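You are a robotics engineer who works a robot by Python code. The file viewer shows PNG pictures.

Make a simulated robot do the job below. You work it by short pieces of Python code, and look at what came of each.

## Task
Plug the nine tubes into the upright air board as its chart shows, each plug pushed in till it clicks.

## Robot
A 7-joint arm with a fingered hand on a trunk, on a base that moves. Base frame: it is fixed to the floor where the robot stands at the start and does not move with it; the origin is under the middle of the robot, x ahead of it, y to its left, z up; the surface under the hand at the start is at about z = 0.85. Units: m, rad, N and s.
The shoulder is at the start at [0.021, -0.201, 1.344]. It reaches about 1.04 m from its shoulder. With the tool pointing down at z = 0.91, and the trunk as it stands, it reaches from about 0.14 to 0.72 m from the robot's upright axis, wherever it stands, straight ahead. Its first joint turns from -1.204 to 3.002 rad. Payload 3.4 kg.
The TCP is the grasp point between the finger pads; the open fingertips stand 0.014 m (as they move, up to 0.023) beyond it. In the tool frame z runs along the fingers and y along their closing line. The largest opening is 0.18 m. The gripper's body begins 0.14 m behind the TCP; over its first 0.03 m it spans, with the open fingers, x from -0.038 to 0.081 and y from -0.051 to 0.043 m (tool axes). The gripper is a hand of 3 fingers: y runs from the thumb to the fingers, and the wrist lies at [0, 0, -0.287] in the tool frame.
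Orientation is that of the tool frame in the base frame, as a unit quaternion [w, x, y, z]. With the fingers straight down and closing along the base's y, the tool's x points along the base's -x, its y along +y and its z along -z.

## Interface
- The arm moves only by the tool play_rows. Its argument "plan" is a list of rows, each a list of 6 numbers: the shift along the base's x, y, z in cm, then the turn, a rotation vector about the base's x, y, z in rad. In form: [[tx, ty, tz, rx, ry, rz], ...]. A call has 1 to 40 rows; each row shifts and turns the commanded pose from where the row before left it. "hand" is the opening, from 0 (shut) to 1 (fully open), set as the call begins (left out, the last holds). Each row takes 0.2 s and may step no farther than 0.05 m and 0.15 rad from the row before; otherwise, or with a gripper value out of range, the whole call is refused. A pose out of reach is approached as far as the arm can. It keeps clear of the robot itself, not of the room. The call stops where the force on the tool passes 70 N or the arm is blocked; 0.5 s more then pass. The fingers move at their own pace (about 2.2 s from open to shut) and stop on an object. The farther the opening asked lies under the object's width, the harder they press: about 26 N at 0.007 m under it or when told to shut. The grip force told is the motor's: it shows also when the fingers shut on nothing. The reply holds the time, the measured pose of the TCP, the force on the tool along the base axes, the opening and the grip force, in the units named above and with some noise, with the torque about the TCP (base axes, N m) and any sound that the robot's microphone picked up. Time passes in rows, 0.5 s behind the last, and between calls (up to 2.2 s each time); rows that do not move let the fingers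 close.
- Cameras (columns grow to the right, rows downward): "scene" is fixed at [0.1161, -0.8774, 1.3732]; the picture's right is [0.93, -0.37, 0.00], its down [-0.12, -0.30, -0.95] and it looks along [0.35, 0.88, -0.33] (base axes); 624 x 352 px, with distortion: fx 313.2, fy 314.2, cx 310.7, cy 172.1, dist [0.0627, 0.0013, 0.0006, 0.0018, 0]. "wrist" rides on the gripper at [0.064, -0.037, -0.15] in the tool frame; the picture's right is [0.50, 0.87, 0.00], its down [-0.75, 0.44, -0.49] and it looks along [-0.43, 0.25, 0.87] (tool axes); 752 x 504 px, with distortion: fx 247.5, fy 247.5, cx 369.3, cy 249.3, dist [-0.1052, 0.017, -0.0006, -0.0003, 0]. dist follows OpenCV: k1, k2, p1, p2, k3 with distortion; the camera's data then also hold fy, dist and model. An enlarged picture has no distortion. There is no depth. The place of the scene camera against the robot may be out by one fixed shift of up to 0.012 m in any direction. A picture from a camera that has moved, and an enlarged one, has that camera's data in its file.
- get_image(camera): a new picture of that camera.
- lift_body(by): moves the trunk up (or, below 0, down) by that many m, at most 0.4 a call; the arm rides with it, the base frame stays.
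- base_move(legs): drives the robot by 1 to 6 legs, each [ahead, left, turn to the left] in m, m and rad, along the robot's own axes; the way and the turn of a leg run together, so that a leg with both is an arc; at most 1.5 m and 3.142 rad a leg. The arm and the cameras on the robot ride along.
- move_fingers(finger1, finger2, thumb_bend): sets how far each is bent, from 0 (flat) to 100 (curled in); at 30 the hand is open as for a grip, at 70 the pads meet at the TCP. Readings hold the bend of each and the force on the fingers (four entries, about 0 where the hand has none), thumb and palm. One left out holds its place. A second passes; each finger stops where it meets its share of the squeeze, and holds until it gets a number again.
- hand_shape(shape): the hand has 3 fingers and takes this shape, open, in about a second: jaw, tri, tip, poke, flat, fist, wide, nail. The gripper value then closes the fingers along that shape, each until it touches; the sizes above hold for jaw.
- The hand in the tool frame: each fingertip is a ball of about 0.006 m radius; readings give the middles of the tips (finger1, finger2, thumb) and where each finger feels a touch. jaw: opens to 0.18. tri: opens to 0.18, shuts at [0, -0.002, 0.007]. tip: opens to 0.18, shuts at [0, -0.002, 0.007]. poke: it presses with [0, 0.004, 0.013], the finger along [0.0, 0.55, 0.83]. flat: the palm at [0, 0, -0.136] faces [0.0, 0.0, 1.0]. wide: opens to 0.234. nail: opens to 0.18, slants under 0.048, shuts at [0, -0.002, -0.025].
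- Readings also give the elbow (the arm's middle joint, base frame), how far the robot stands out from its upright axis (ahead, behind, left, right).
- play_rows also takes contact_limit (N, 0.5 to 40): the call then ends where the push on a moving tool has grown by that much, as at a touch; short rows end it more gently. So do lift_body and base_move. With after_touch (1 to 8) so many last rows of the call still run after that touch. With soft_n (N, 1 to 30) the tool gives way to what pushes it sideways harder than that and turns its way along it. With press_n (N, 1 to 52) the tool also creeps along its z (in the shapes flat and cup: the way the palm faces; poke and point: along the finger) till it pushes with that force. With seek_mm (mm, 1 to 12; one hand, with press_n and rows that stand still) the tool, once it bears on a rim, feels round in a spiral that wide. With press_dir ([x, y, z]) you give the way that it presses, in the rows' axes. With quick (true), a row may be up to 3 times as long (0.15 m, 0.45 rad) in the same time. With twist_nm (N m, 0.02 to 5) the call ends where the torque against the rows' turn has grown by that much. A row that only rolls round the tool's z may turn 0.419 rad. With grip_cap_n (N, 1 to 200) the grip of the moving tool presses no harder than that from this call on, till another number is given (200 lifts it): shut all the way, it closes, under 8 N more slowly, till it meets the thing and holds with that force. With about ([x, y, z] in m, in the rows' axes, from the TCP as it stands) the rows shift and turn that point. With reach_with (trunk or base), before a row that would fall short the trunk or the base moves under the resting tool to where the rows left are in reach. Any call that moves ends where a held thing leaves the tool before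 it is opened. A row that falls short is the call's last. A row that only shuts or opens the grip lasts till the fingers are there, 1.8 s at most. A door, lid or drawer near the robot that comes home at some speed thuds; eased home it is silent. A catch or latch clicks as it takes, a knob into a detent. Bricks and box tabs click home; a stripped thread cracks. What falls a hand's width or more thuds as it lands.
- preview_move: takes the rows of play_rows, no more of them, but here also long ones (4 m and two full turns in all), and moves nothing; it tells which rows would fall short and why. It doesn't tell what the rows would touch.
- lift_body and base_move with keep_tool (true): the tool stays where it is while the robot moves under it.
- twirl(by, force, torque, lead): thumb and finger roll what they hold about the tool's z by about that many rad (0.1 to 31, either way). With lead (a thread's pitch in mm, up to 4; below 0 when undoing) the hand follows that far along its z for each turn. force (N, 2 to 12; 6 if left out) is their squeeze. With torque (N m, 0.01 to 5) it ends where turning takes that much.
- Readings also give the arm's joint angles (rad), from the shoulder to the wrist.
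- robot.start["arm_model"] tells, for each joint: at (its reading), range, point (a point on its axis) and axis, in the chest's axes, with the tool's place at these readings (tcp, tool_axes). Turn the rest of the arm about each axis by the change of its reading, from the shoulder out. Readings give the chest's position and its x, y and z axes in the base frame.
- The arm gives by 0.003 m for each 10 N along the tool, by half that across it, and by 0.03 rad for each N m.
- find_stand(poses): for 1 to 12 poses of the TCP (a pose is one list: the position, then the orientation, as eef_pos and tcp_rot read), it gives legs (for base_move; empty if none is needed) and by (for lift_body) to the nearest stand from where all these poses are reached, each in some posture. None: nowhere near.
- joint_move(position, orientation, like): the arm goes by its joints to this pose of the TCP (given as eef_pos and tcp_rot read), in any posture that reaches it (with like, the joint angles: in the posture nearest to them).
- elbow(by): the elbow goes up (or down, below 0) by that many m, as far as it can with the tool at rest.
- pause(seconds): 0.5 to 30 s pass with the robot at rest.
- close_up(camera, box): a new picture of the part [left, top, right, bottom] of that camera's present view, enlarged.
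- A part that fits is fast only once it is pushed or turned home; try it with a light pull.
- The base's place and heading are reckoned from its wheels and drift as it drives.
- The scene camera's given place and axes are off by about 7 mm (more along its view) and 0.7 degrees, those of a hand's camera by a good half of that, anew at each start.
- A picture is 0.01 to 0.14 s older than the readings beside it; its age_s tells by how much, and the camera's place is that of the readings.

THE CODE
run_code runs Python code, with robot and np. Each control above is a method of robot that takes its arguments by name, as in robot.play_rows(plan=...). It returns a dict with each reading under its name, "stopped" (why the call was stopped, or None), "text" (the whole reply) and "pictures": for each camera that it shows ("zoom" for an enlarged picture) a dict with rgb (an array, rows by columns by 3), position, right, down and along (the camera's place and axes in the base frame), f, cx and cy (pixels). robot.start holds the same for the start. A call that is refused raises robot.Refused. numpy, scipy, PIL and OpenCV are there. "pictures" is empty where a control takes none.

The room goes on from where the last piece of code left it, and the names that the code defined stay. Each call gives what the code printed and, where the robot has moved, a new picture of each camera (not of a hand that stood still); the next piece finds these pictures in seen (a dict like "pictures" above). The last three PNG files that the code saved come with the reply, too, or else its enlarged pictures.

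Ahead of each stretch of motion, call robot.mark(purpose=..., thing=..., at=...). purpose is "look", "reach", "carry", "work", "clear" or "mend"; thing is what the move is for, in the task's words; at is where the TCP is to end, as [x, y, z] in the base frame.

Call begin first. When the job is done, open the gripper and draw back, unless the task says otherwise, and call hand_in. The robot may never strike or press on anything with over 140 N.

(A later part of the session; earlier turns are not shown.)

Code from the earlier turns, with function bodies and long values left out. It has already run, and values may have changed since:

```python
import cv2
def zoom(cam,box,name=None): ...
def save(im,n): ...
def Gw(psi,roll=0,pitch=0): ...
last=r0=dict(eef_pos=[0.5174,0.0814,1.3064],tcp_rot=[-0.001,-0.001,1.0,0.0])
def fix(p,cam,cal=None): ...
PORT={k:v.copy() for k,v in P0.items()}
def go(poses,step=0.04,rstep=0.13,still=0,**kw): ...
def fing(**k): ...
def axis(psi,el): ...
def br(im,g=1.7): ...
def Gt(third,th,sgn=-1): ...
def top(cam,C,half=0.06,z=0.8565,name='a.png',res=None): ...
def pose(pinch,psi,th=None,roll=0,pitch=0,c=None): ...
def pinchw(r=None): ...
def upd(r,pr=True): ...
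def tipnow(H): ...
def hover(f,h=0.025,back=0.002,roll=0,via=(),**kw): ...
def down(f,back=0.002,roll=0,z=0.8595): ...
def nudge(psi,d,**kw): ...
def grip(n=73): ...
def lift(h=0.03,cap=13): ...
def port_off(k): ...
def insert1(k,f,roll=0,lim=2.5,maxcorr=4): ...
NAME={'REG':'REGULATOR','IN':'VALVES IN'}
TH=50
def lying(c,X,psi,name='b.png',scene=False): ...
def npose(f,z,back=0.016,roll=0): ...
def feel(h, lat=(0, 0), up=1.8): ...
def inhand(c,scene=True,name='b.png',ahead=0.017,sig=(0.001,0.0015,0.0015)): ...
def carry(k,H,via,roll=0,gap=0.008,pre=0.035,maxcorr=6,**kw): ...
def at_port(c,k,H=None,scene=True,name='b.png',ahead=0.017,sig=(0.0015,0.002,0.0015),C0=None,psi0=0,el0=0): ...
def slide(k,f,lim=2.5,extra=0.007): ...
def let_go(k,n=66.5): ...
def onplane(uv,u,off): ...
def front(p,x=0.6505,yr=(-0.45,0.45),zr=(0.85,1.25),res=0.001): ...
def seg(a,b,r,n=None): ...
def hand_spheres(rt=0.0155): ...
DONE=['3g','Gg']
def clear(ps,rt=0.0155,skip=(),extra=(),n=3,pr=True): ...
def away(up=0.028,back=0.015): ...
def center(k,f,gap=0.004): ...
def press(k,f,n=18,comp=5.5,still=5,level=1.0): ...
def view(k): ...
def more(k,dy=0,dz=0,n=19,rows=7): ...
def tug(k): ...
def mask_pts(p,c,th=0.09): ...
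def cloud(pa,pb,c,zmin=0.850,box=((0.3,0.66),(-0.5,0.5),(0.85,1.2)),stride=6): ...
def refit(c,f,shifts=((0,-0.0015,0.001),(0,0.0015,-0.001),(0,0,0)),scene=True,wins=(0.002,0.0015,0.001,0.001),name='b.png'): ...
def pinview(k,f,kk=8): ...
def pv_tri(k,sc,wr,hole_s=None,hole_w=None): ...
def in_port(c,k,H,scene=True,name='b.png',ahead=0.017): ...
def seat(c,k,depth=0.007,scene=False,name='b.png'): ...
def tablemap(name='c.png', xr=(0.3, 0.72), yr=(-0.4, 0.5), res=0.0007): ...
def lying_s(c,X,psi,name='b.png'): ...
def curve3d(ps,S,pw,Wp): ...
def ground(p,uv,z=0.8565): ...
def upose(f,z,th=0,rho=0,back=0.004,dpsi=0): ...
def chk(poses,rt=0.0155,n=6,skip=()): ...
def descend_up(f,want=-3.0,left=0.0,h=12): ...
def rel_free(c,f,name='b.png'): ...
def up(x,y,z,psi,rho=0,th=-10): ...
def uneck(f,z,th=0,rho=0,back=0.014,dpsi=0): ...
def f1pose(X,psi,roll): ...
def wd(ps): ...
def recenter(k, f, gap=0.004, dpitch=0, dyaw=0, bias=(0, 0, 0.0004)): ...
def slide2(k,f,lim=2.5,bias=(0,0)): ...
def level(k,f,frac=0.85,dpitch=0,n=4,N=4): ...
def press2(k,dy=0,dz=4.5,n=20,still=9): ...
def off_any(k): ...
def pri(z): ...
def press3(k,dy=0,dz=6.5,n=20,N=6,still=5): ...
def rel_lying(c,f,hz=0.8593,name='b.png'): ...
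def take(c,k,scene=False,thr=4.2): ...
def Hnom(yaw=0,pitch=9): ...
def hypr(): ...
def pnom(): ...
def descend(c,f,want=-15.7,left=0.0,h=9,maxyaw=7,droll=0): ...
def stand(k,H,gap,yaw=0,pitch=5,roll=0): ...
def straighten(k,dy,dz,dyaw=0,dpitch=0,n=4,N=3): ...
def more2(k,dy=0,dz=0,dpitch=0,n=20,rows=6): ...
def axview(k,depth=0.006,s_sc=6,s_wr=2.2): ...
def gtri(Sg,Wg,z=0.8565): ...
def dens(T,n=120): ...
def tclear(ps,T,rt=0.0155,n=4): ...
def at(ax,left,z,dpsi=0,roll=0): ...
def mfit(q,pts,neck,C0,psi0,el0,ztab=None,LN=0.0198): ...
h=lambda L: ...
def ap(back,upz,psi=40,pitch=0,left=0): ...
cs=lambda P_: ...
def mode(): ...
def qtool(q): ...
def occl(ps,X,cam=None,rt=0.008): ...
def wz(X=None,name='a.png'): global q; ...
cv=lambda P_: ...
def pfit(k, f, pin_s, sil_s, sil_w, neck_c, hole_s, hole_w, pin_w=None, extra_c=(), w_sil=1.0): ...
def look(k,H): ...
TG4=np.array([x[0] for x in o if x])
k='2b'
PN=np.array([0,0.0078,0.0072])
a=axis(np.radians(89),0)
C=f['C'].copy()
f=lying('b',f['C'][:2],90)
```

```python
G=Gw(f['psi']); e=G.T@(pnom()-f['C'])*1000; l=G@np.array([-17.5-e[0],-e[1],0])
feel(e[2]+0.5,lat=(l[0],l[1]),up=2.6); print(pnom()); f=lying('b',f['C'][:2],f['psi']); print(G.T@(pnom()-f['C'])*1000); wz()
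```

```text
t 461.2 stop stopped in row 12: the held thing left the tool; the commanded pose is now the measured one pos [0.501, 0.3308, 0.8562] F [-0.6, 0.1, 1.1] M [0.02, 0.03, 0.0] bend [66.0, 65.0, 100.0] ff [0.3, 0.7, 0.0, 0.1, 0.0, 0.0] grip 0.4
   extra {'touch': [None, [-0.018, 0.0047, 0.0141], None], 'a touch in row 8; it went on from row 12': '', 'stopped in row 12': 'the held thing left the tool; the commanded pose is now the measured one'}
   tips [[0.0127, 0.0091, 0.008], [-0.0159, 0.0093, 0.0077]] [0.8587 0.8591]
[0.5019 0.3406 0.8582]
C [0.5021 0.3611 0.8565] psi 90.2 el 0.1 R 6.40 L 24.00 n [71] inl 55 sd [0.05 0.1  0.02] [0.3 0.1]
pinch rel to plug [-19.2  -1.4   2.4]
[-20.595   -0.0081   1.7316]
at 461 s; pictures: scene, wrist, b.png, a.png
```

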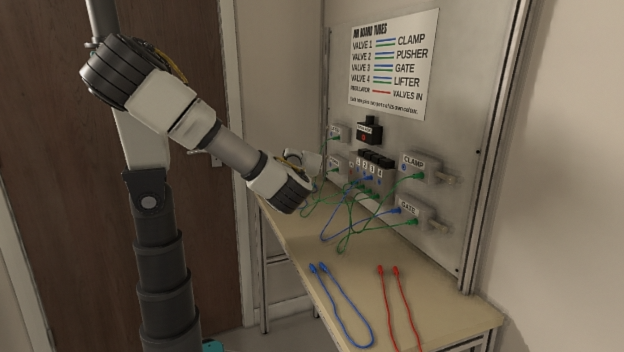

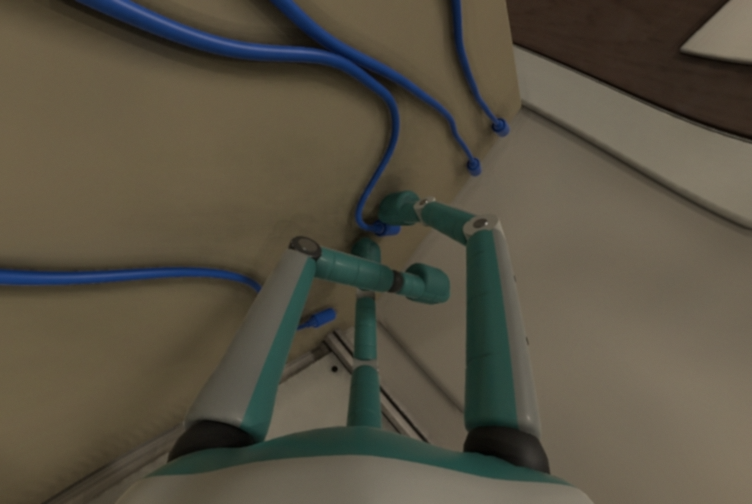

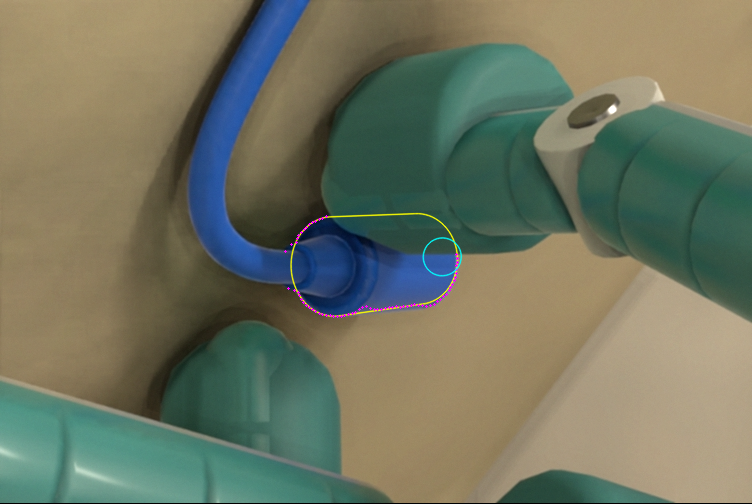

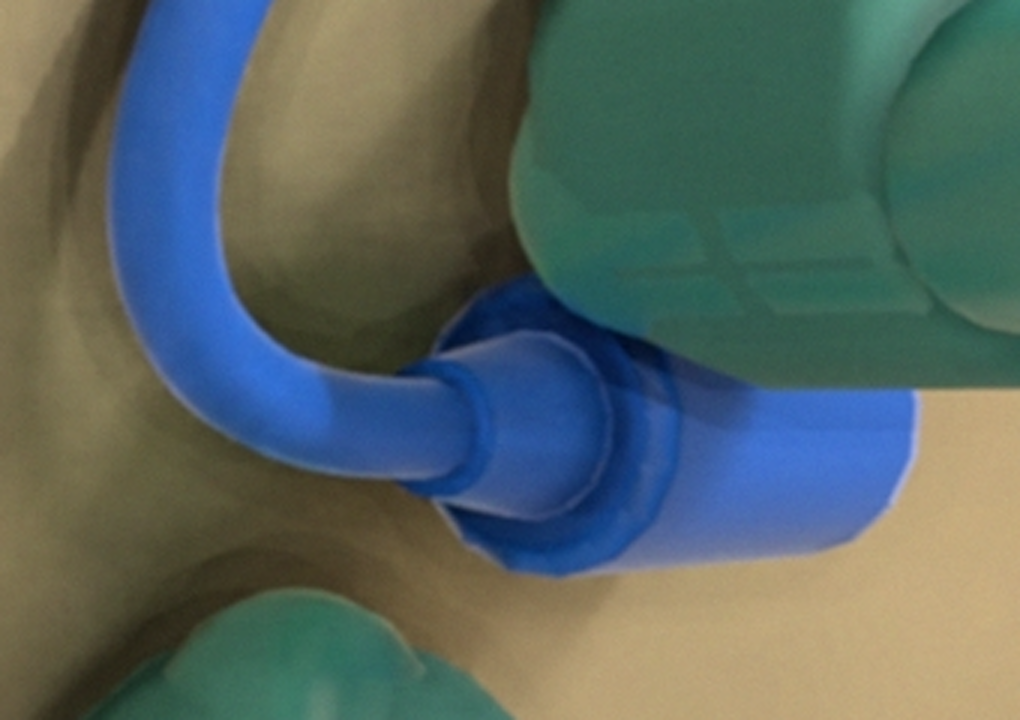

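```python
nudge(90,[1.2,0.3,1.4]); wz(name='b.png')
grip(73); mode()
robot.mark(purpose='carry',thing='blue tube plug to port '+NAME[k],at=[float(x) for x in PORT[k]-[0.04,0,0]])
lift(0.025,cap=12); mode(); wz()
```

```text
t 462.0 stop None pos [0.5006, 0.3315, 0.8567] F [-0.9, -0.7, 1.0] M [-0.03, -0.01, 0.0] bend [65.0, 65.0, 100.0] ff [0.0, 0.0, 0.1, 0.1, 0.0, 0.0] grip 0.0
t 463.3 stop None pos [0.5011, 0.3314, 0.8575] F [-0.12, 0.24, 1.79] M [0.01, 0.01, 0.0] bend [70.0, 70.0, 100.0] ff [6.8, 7.0, 0.1, 0.0, 0.0, 0.1] grip 6.8
   extra {'touch': [[0.0046, 0.0035, 0.0072], [-0.0033, 0.0026, 0.0076], None]}
   tips [[0.0069, 0.0036, 0.0043], [-0.0069, 0.0043, 0.005]] [0.8574 0.8575]
   MODE ff [6.8, 7.0] sep 13.8 y 3.6 4.3 fw 1.5 up -2.5 lat 3.9
t 464.6 stop None pos [0.501, 0.3324, 0.882] F [0.8, 1.2, -0.5] M [0.0, 0.02, 0.01] bend [70.0, 70.0, 100.0] ff [5.8, 5.8, 0.0, 0.0, 0.0, 0.0] grip 5.7
   extra {'touch': [[0.0034, 0.0042, 0.0079], [-0.0028, 0.0038, 0.0071], None]}
   tips [[0.0069, 0.0036, 0.0043], [-0.0069, 0.0043, 0.005]]
   MODE ff [5.8, 5.8] sep 13.8 y 3.6 4.3 fw 2.2 up -1.8 lat 3.1
at 465 s; pictures: scene, wrist, b.png, a.png
```

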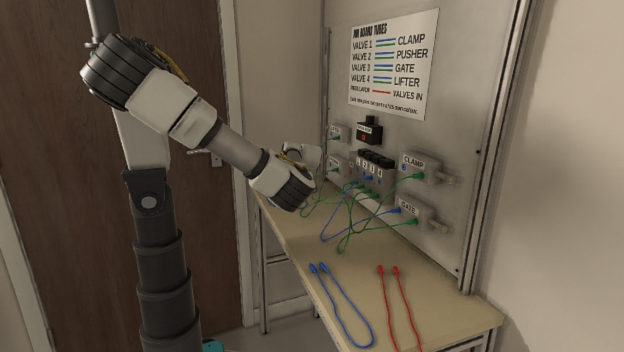

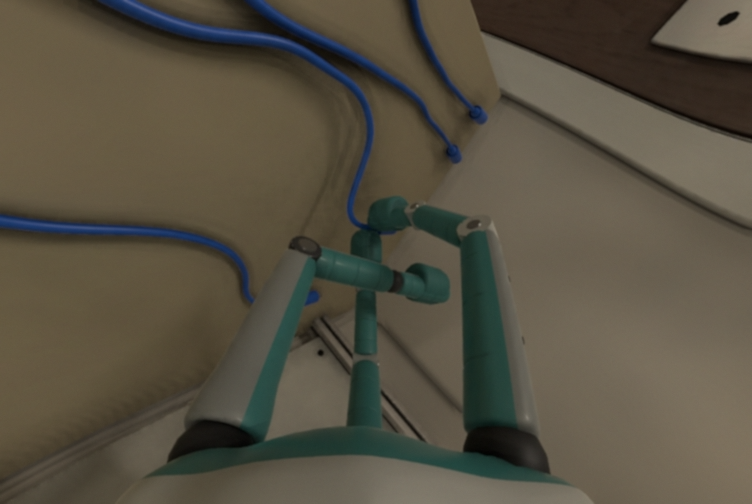

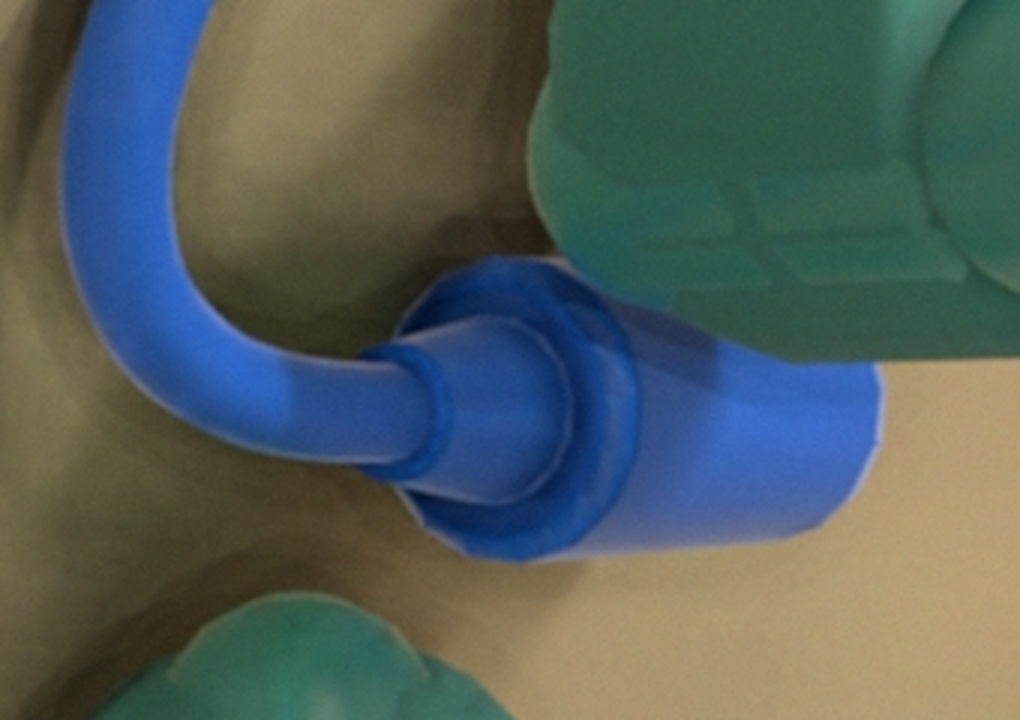

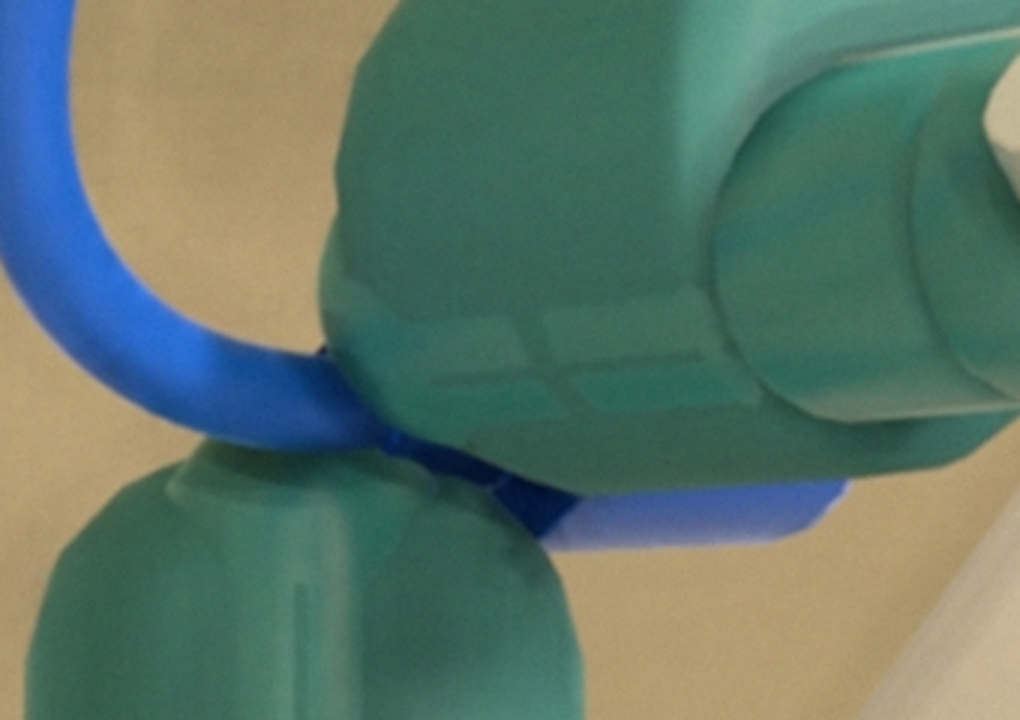

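```python
def Hneck(yaw=0,pitch=4,ahead=0.0195):
    Gt_=Gt('th',TH); a=Gt_@axis(np.radians(yaw),np.radians(pitch)); N=np.array([0,0.0035,0.0055])+Gt_@np.array([0,0,-0.001])
    return dict(a=a,C=N+a*ahead,tip=N+a*(ahead+0.022))
H=Hneck(-2,4)
st=stand(k,H,0.010,yaw=1,pitch=3); pr=stand(k,H,0.04,yaw=2,pitch=2)
P=[pose((0.485,0.315,0.935),68),pose((0.46,0.21,1.01),28),pose((0.478,0.09,1.035),6),pr,st]
for ps_ in P: print(wd(ps_),tclear(ps_,TG4,rt=0.008,n=1))
clear(stand(k,H,-0.018,yaw=1,pitch=3),rt=0.008)
if chk(P,rt=0.008):
    go(P,step=0.03,still=1); mode()
    f=look(k,H); tablemap('b.png')
```

```text
0.537 [('palm', 65, [0.54, 0.149, 1.022])]
0.415 [('f2thim', 75, [0.537, 0.146, 1.016])]
0.375 [('f1thim', 64, [0.531, 0.137, 0.999])]
0.404 [('f1mid', 111, [0.536, 0.144, 1.012])]
0.432 [('f1prox', 112, [0.544, 0.155, 1.032])]
   clear [(12, 'valve', 'f2thim'), (13, '3bplug', 'f2thim'), (14, 'sol', 'thtip')]
   min clearance per leg [59, 94, 123, 28, 16]
   every row is in reach
t 468.9 stop None pos [0.5936, -0.0014, 1.0241] F [0.1, -0.2, 0.4] M [0.0, -0.01, 0.0] bend [70.0, 70.0, 100.0] ff [4.6, 4.8, 0.0, 0.0, 0.0, 0.0] grip 4.7
   extra {'touch': [[0.0034, 0.004, 0.0058], [-0.0031, 0.0038, 0.0053], None]}
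   err mm [ 0.3 -0.2  0.7] deg [ 0.2  -0.16  0.08] q [0.463, 0.176, -0.92, 2.07, -0.18, -1.695, 0.881]
   MODE ff [4.6, 4.8] sep 13.8 y 3.6 4.3 fw 0.7 up -0.6 lat 3.2
   view offset mm [0.  0.5 0.1] ['1b', '1g']
   predicted psi -0.9 el 1.2 ball-port [-12.5  -0.6   0.9]
split at 720
at 469 s; pictures: scene, wrist, a.png, c.png, b.png
```

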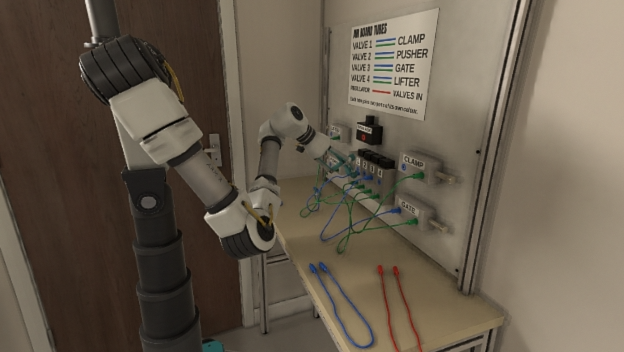

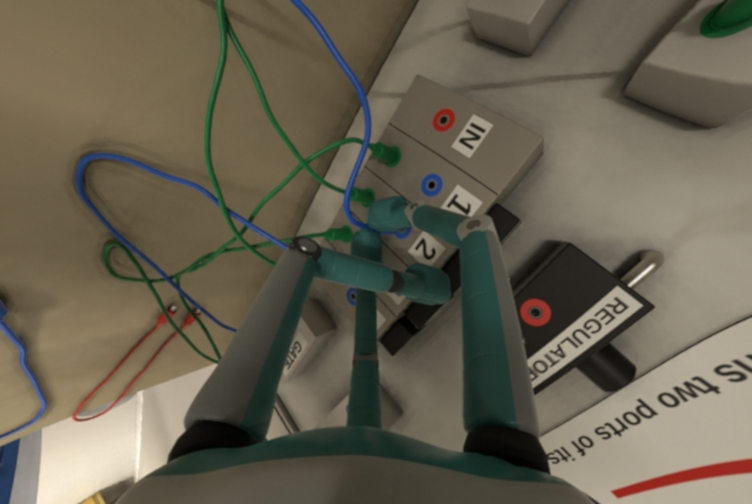

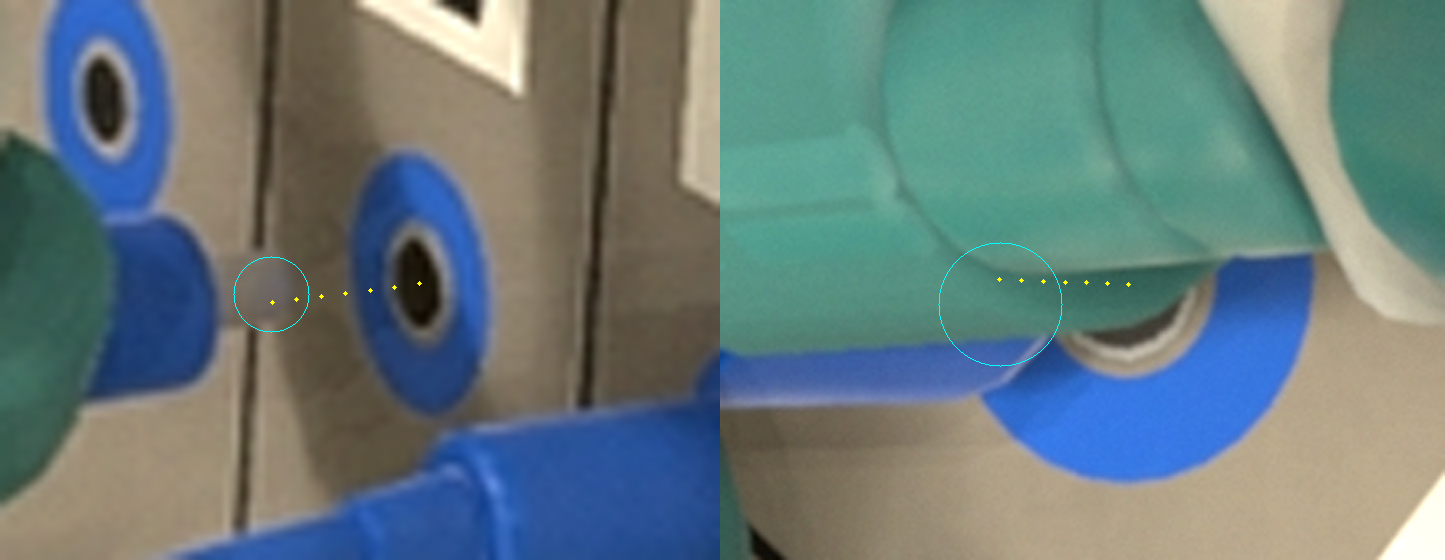

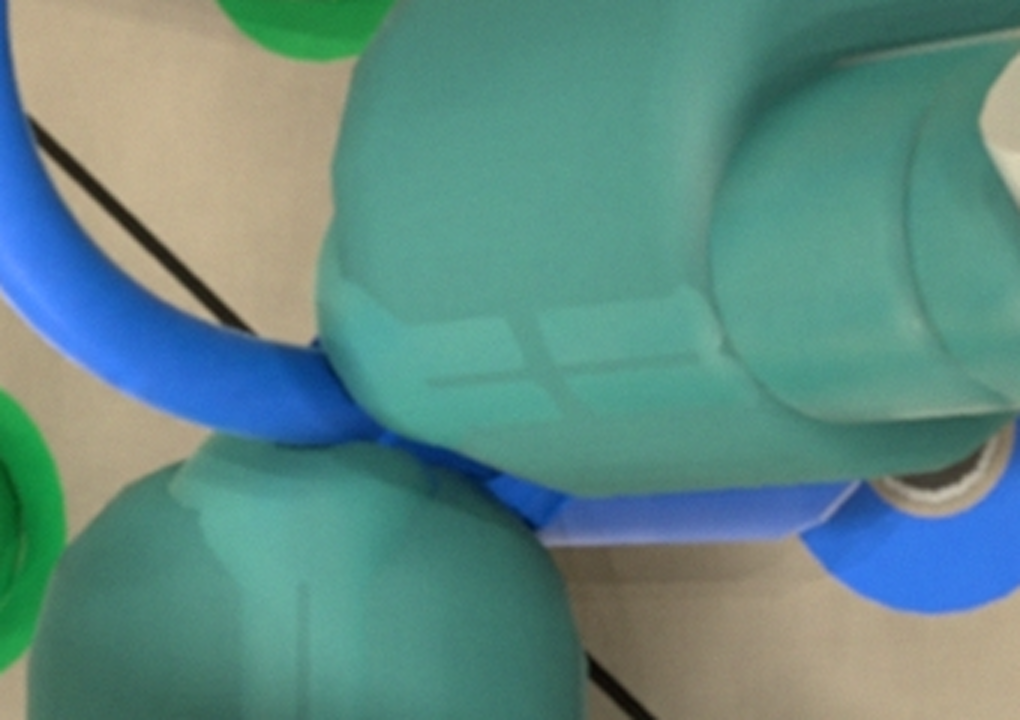

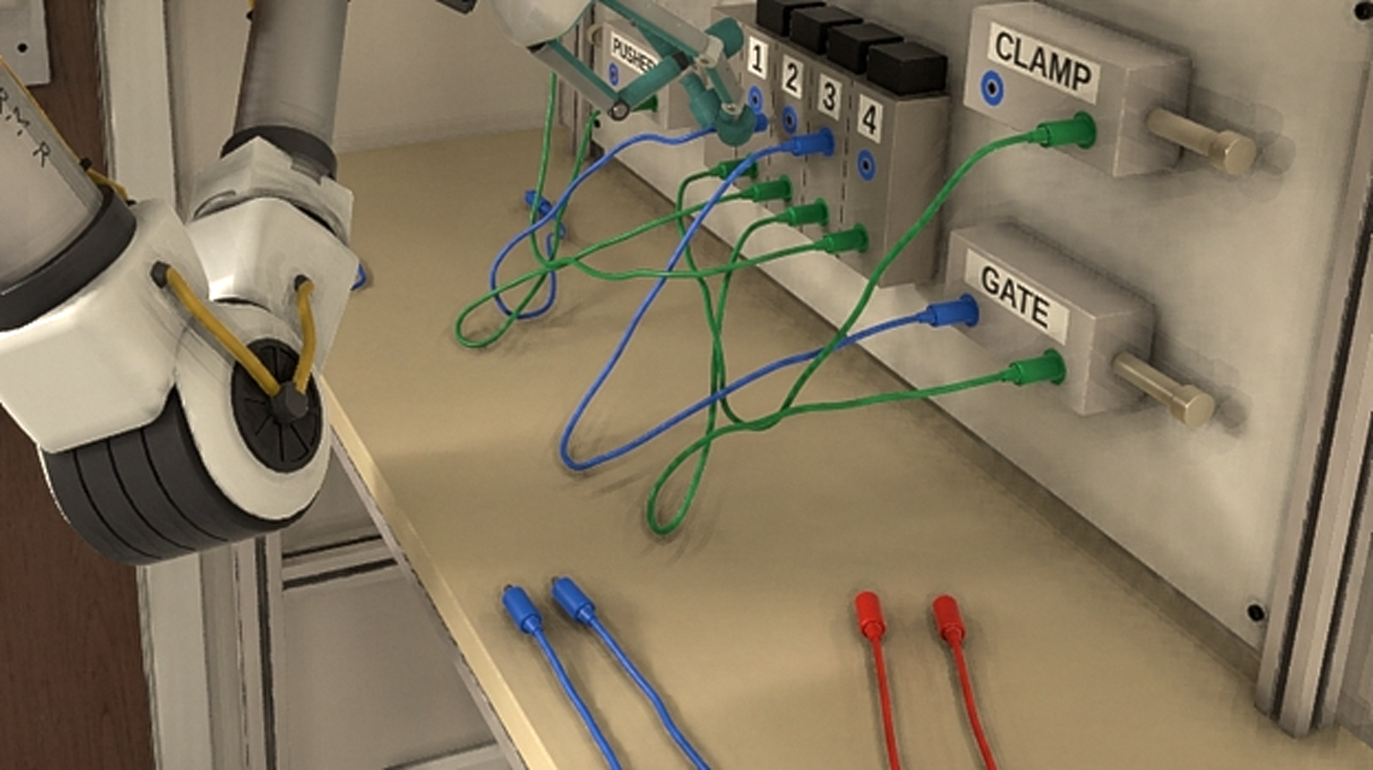

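```python
g=pfit(k,f,(266,287),[(120,222),(165,214),(195,233),(216,285),(216,335),(205,368),(185,387),(95,402)],[(722,408),(850,404),(955,399),(1005,380),(1043,340)],(350,398),(419,282),(1125,290),extra_c=[(548,546)]); hypr()
```

```text
res [-0.8 -0.2  0.5  0.2 -0.4 -0.6 -0.6 -0.5  0.   0.2 -0.  -0.  -0.3 -0.4 -0.9  0.   0.1 -0.3]
   psi 1.7 el 0.8 ball - port [-11.6   2.2   0.3] neck(17)-pinch [ 3.7  0.8 -2. ]
hand yaw,pitch,roll [1.1 2.8 0.2]
at 469 s; pictures: none, as the robot has not moved
```

```python
recenter(k,g,gap=0.0025,dpitch=0.8,dyaw=-1.2,bias=(0,0,0)); H=g['H']; mode(); f=look(k,H)
```

```text
t 470.6 stop None pos [0.5973, -0.0033, 1.0248] F [0.5, 0.8, -0.7] M [-0.01, -0.04, -0.01] bend [70.0, 70.0, 100.0] ff [4.8, 4.8, 0.1, 0.0, 0.0, 0.0] grip 4.7
   extra {'touch': [[0.0036, 0.0038, 0.0065], [-0.0035, 0.005, 0.006], None]}
   MODE ff [4.8, 4.8] sep 13.8 y 3.6 4.3 fw 1.5 up -0.7 lat 3.5
   view offset mm [ 0.  -0.7  1.6] ['1b', '2g', '3g']
   predicted psi 0.6 el -0.0 ball-port [-5.1 -0.5 -1. ]
split at 720
at 471 s; pictures: scene, wrist, a.png, c.png
```

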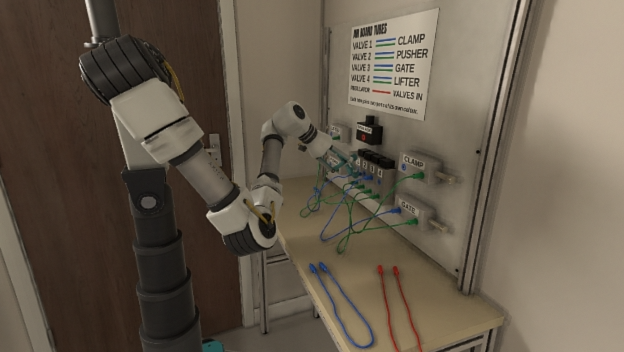

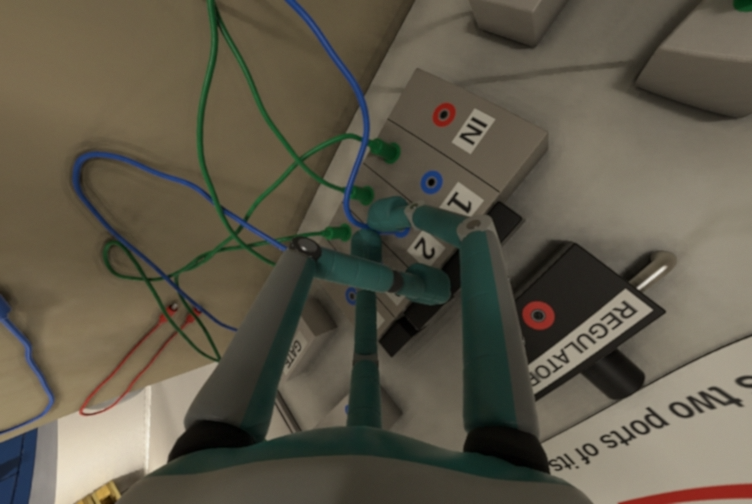

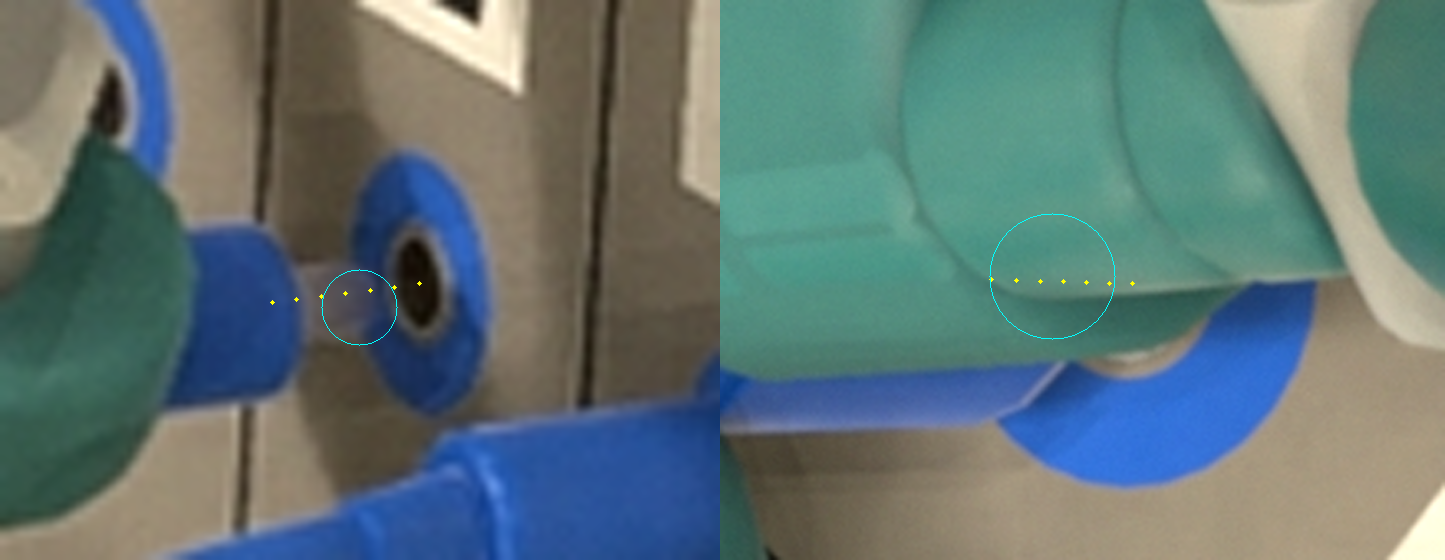

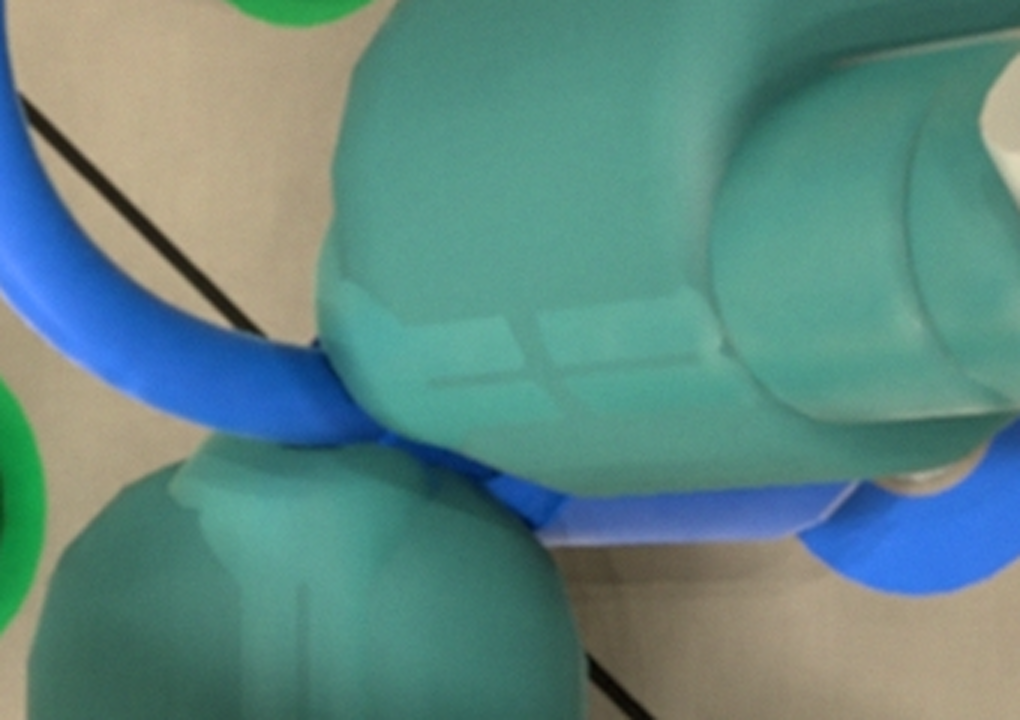

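```python
g=pfit(k,f,(351,297),[(195,231),(250,224),(280,243),(301,295),(301,345),(290,378),(270,397),(175,412)],[(722,433),(850,429),(975,424),(1025,404),(1063,364)],(350,398),(419,282),(1128,293),extra_c=[(548,546)])
```

```text
res [-0.4 -0.2  0.5  0.3 -0.2 -0.4 -0.6 -0.4 -0.2  0.2  0.3 -0.4 -1.1 -0.1 -0.9  0.6 -0.2 -0.3]
   psi 1.1 el 0.2 ball - port [-5.6  0.5 -0.8] neck(17)-pinch [ 3.   1.  -1.7]
at 471 s; pictures: none, as the robot has not moved
```

```python
H=g['H']
rows=[[0.1,-0.05,0.09,0,0,0],[0.15,0,0,0,0,0]]+[[0.2,0,0,0,0,0]]*3
upd(robot.play_rows(plan=rows,contact_limit=2.2)); mode(); print(((pinchw()-PORT[k])*1000).round(1))
axview(k,depth=0.005)
```

```text
t 472.5 stop stopped in row 5: the force on the tool changed by as much as was asked; the commanded pose now lies on the row's line, as far along as the tool got pos [0.6048, -0.0012, 1.0258] F [-0.5, -0.2, -0.1] M [-0.02, 0.0, -0.01] bend [70.0, 70.0, 100.0] ff [5.2, 5.5, 0.0, 0.1, 0.0, 0.0] grip 5.5
   extra {'touch': [[0.0028, 0.0034, 0.0073], [-0.0034, 0.0032, 0.0065], None], 'stopped in row 5': "the force on the tool changed by as much as was asked; the commanded pose now lies on the row's line, as far along as the tool got"}
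   MODE ff [5.2, 5.5] sep 13.4 y 2.9 2.3 fw 2.1 up -0.8 lat 3.1
[-40.9  -0.3   2.6]
   view offset mm [ 0.   0.6 -0.3] ['1b', '2g', '3g']
at 472 s; pictures: scene, wrist, a.png, b.png
```

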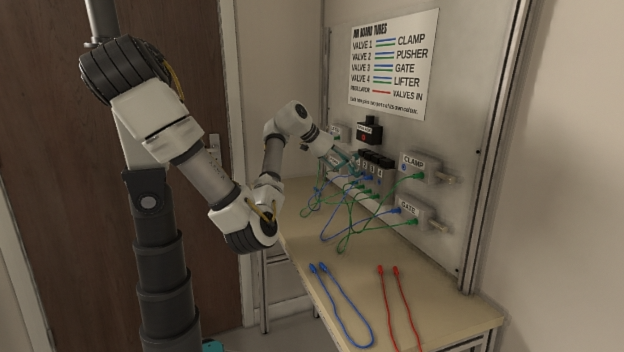

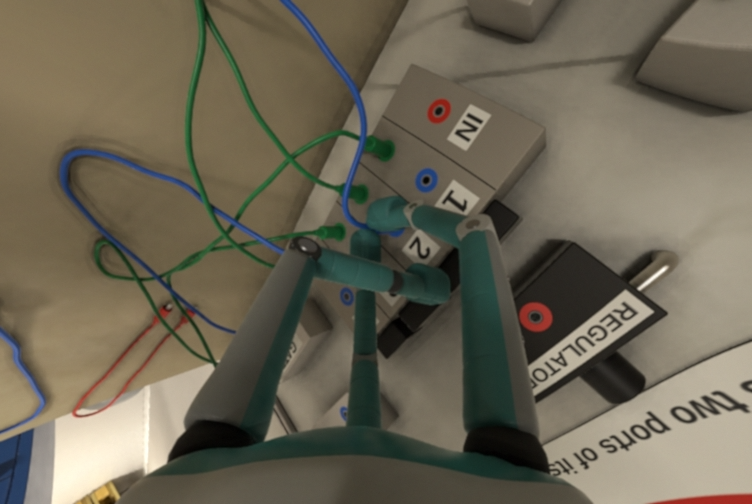

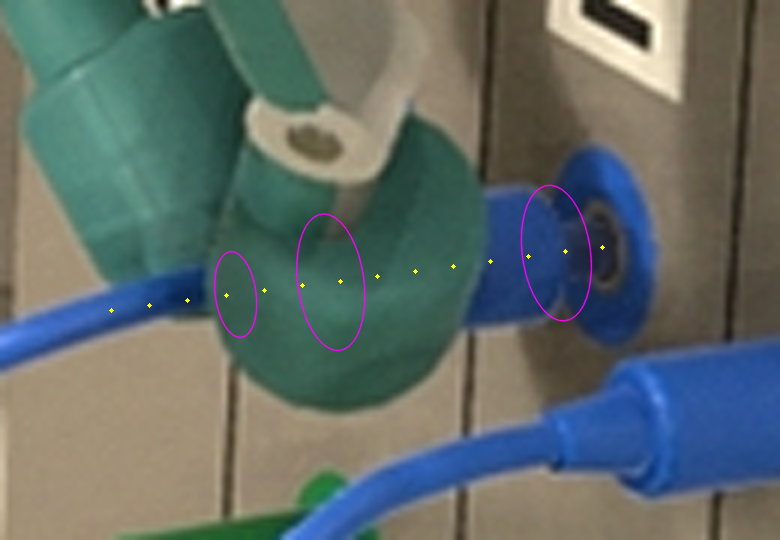

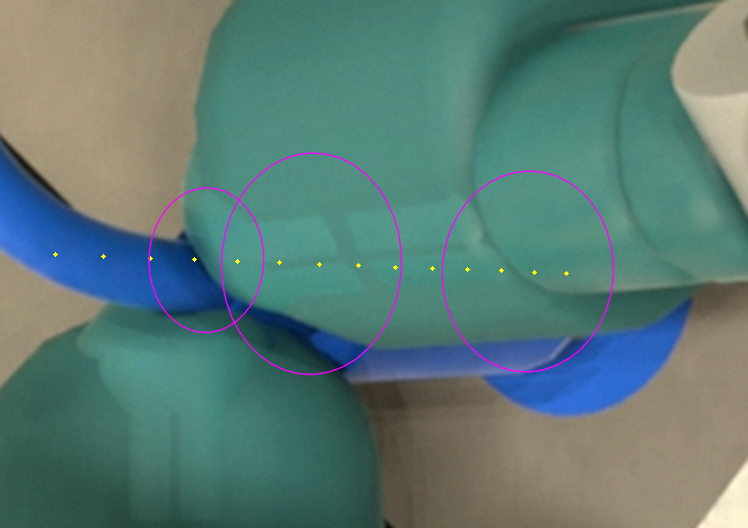

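```python
def home(k,dz=4.0,dy=0,n=19,still=5):
    w=np.array([0.12,0.18,0.2,0.2,0.17,0.13])
    rows=[[0,float(dy/10*x),float(dz/10*x),0,0,0] for x in w]+[[0]*6]*still
    r=upd(robot.play_rows(plan=rows,press_n=n,press_dir=[1,0,0])); mode(); print('   HEARD',r.get('heard'),((pinchw()-PORT[k])*1000).round(1))
    axview(k,depth=0.010 if r.get('heard') else 0.006); return r.get('heard')
home(k,4.0,0.3)
```

```text
t 475.1 stop None pos [0.6218, -0.0012, 1.0301] F [-10.35, -0.04, 0.36] M [-0.03, 0.03, -0.04] bend [71.0, 71.0, 100.0] ff [6.7, 6.2, 0.0, 0.0, 0.2, 0.1] grip 6.7
   extra {'touch': [[0.0027, -0.0035, 0.0067], [-0.0039, -0.0042, 0.006], None], 'heard': 'snap'}
   MODE ff [6.7, 6.2] sep 15.3 y -5.5 -5.1 fw 3.2 up -0.8 lat 3.3
   HEARD snap [-30.6   0.4   2.3]
   view offset mm [0.  1.8 1.1] ['1b', '2g', '3g', '1g', '4b']
at 475 s; pictures: scene, wrist, a.png, b.png
```

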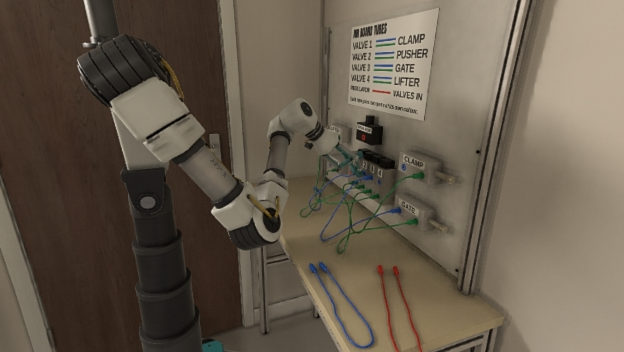

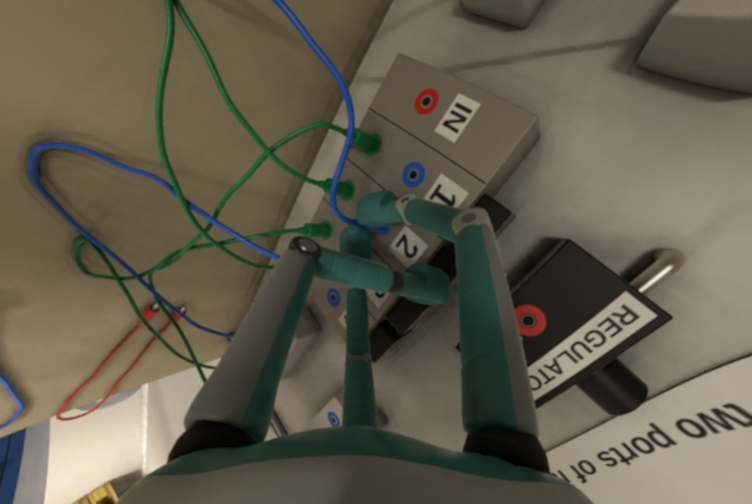

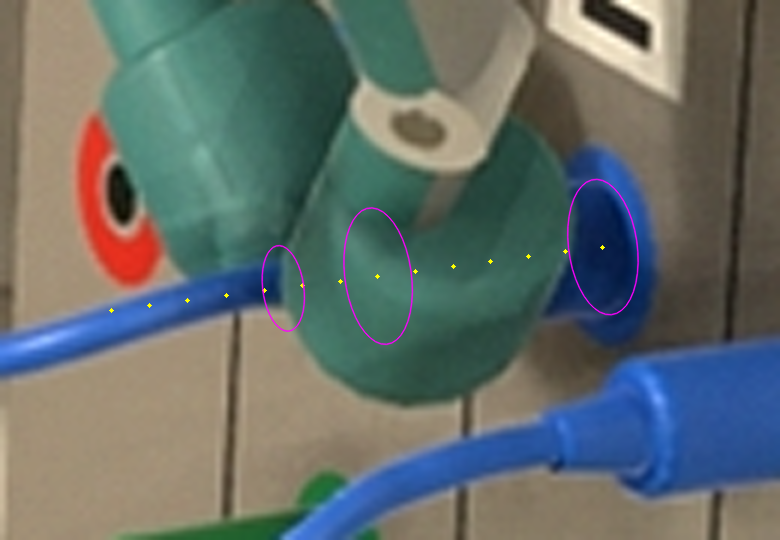

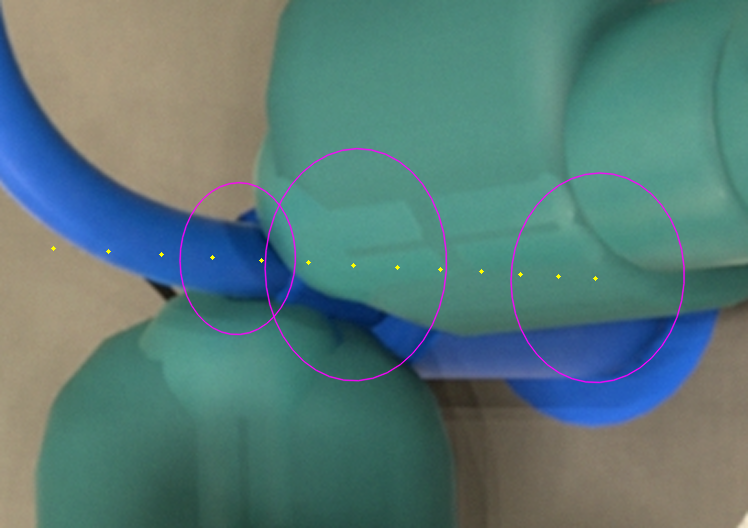

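```python
def tug2(k,dz=-5.5,dy=0):
    rows=[[-0.35,dy/30,dz/30,0,0,0]]*3+[[0]*6]*3
    upd(robot.play_rows(plan=rows,press_n=2.5,press_dir=[-1,0,0])); print('   pinch-port',((pinchw()-PORT[k])*1000).round(1))
tug2(k); let_go(k); DONE.append(k)
view(k)
za=zoom('scene',[280,128,400,222]); zs=fix(za,'scene'); save(cv2.resize(br(za['rgb']),None,fx=2,fy=2,interpolation=cv2.INTER_CUBIC),'b.png')
top('scene',(0.56,0.27),half=0.1,name='c.png');
```

```text
t 476.8 stop stopped in row 6: the held thing left the tool; the commanded pose is now the measured one pos [0.6068, -0.0019, 1.0248] F [1.04, -0.03, 1.43] M [-0.01, 0.02, 0.0] bend [71.0, 70.0, 100.0] ff [0.0, 0.0, 0.0, 0.1, 0.0, 0.1] grip 0.1
   extra {'stopped in row 6': 'the held thing left the tool; the commanded pose is now the measured one'}
   pinch-port [-38.   -2.1   2.3]
t 477.6 stop None pos [0.607, -0.0023, 1.0257] F [-0.31, -0.11, -0.36] M [0.03, 0.01, -0.02] bend [66.0, 66.0, 100.0] ff [0.0, 0.0, 0.1, 0.0, 0.0, 0.0] grip 0.0
at 478 s; pictures: scene, wrist, a.png, b.png, c.png
```

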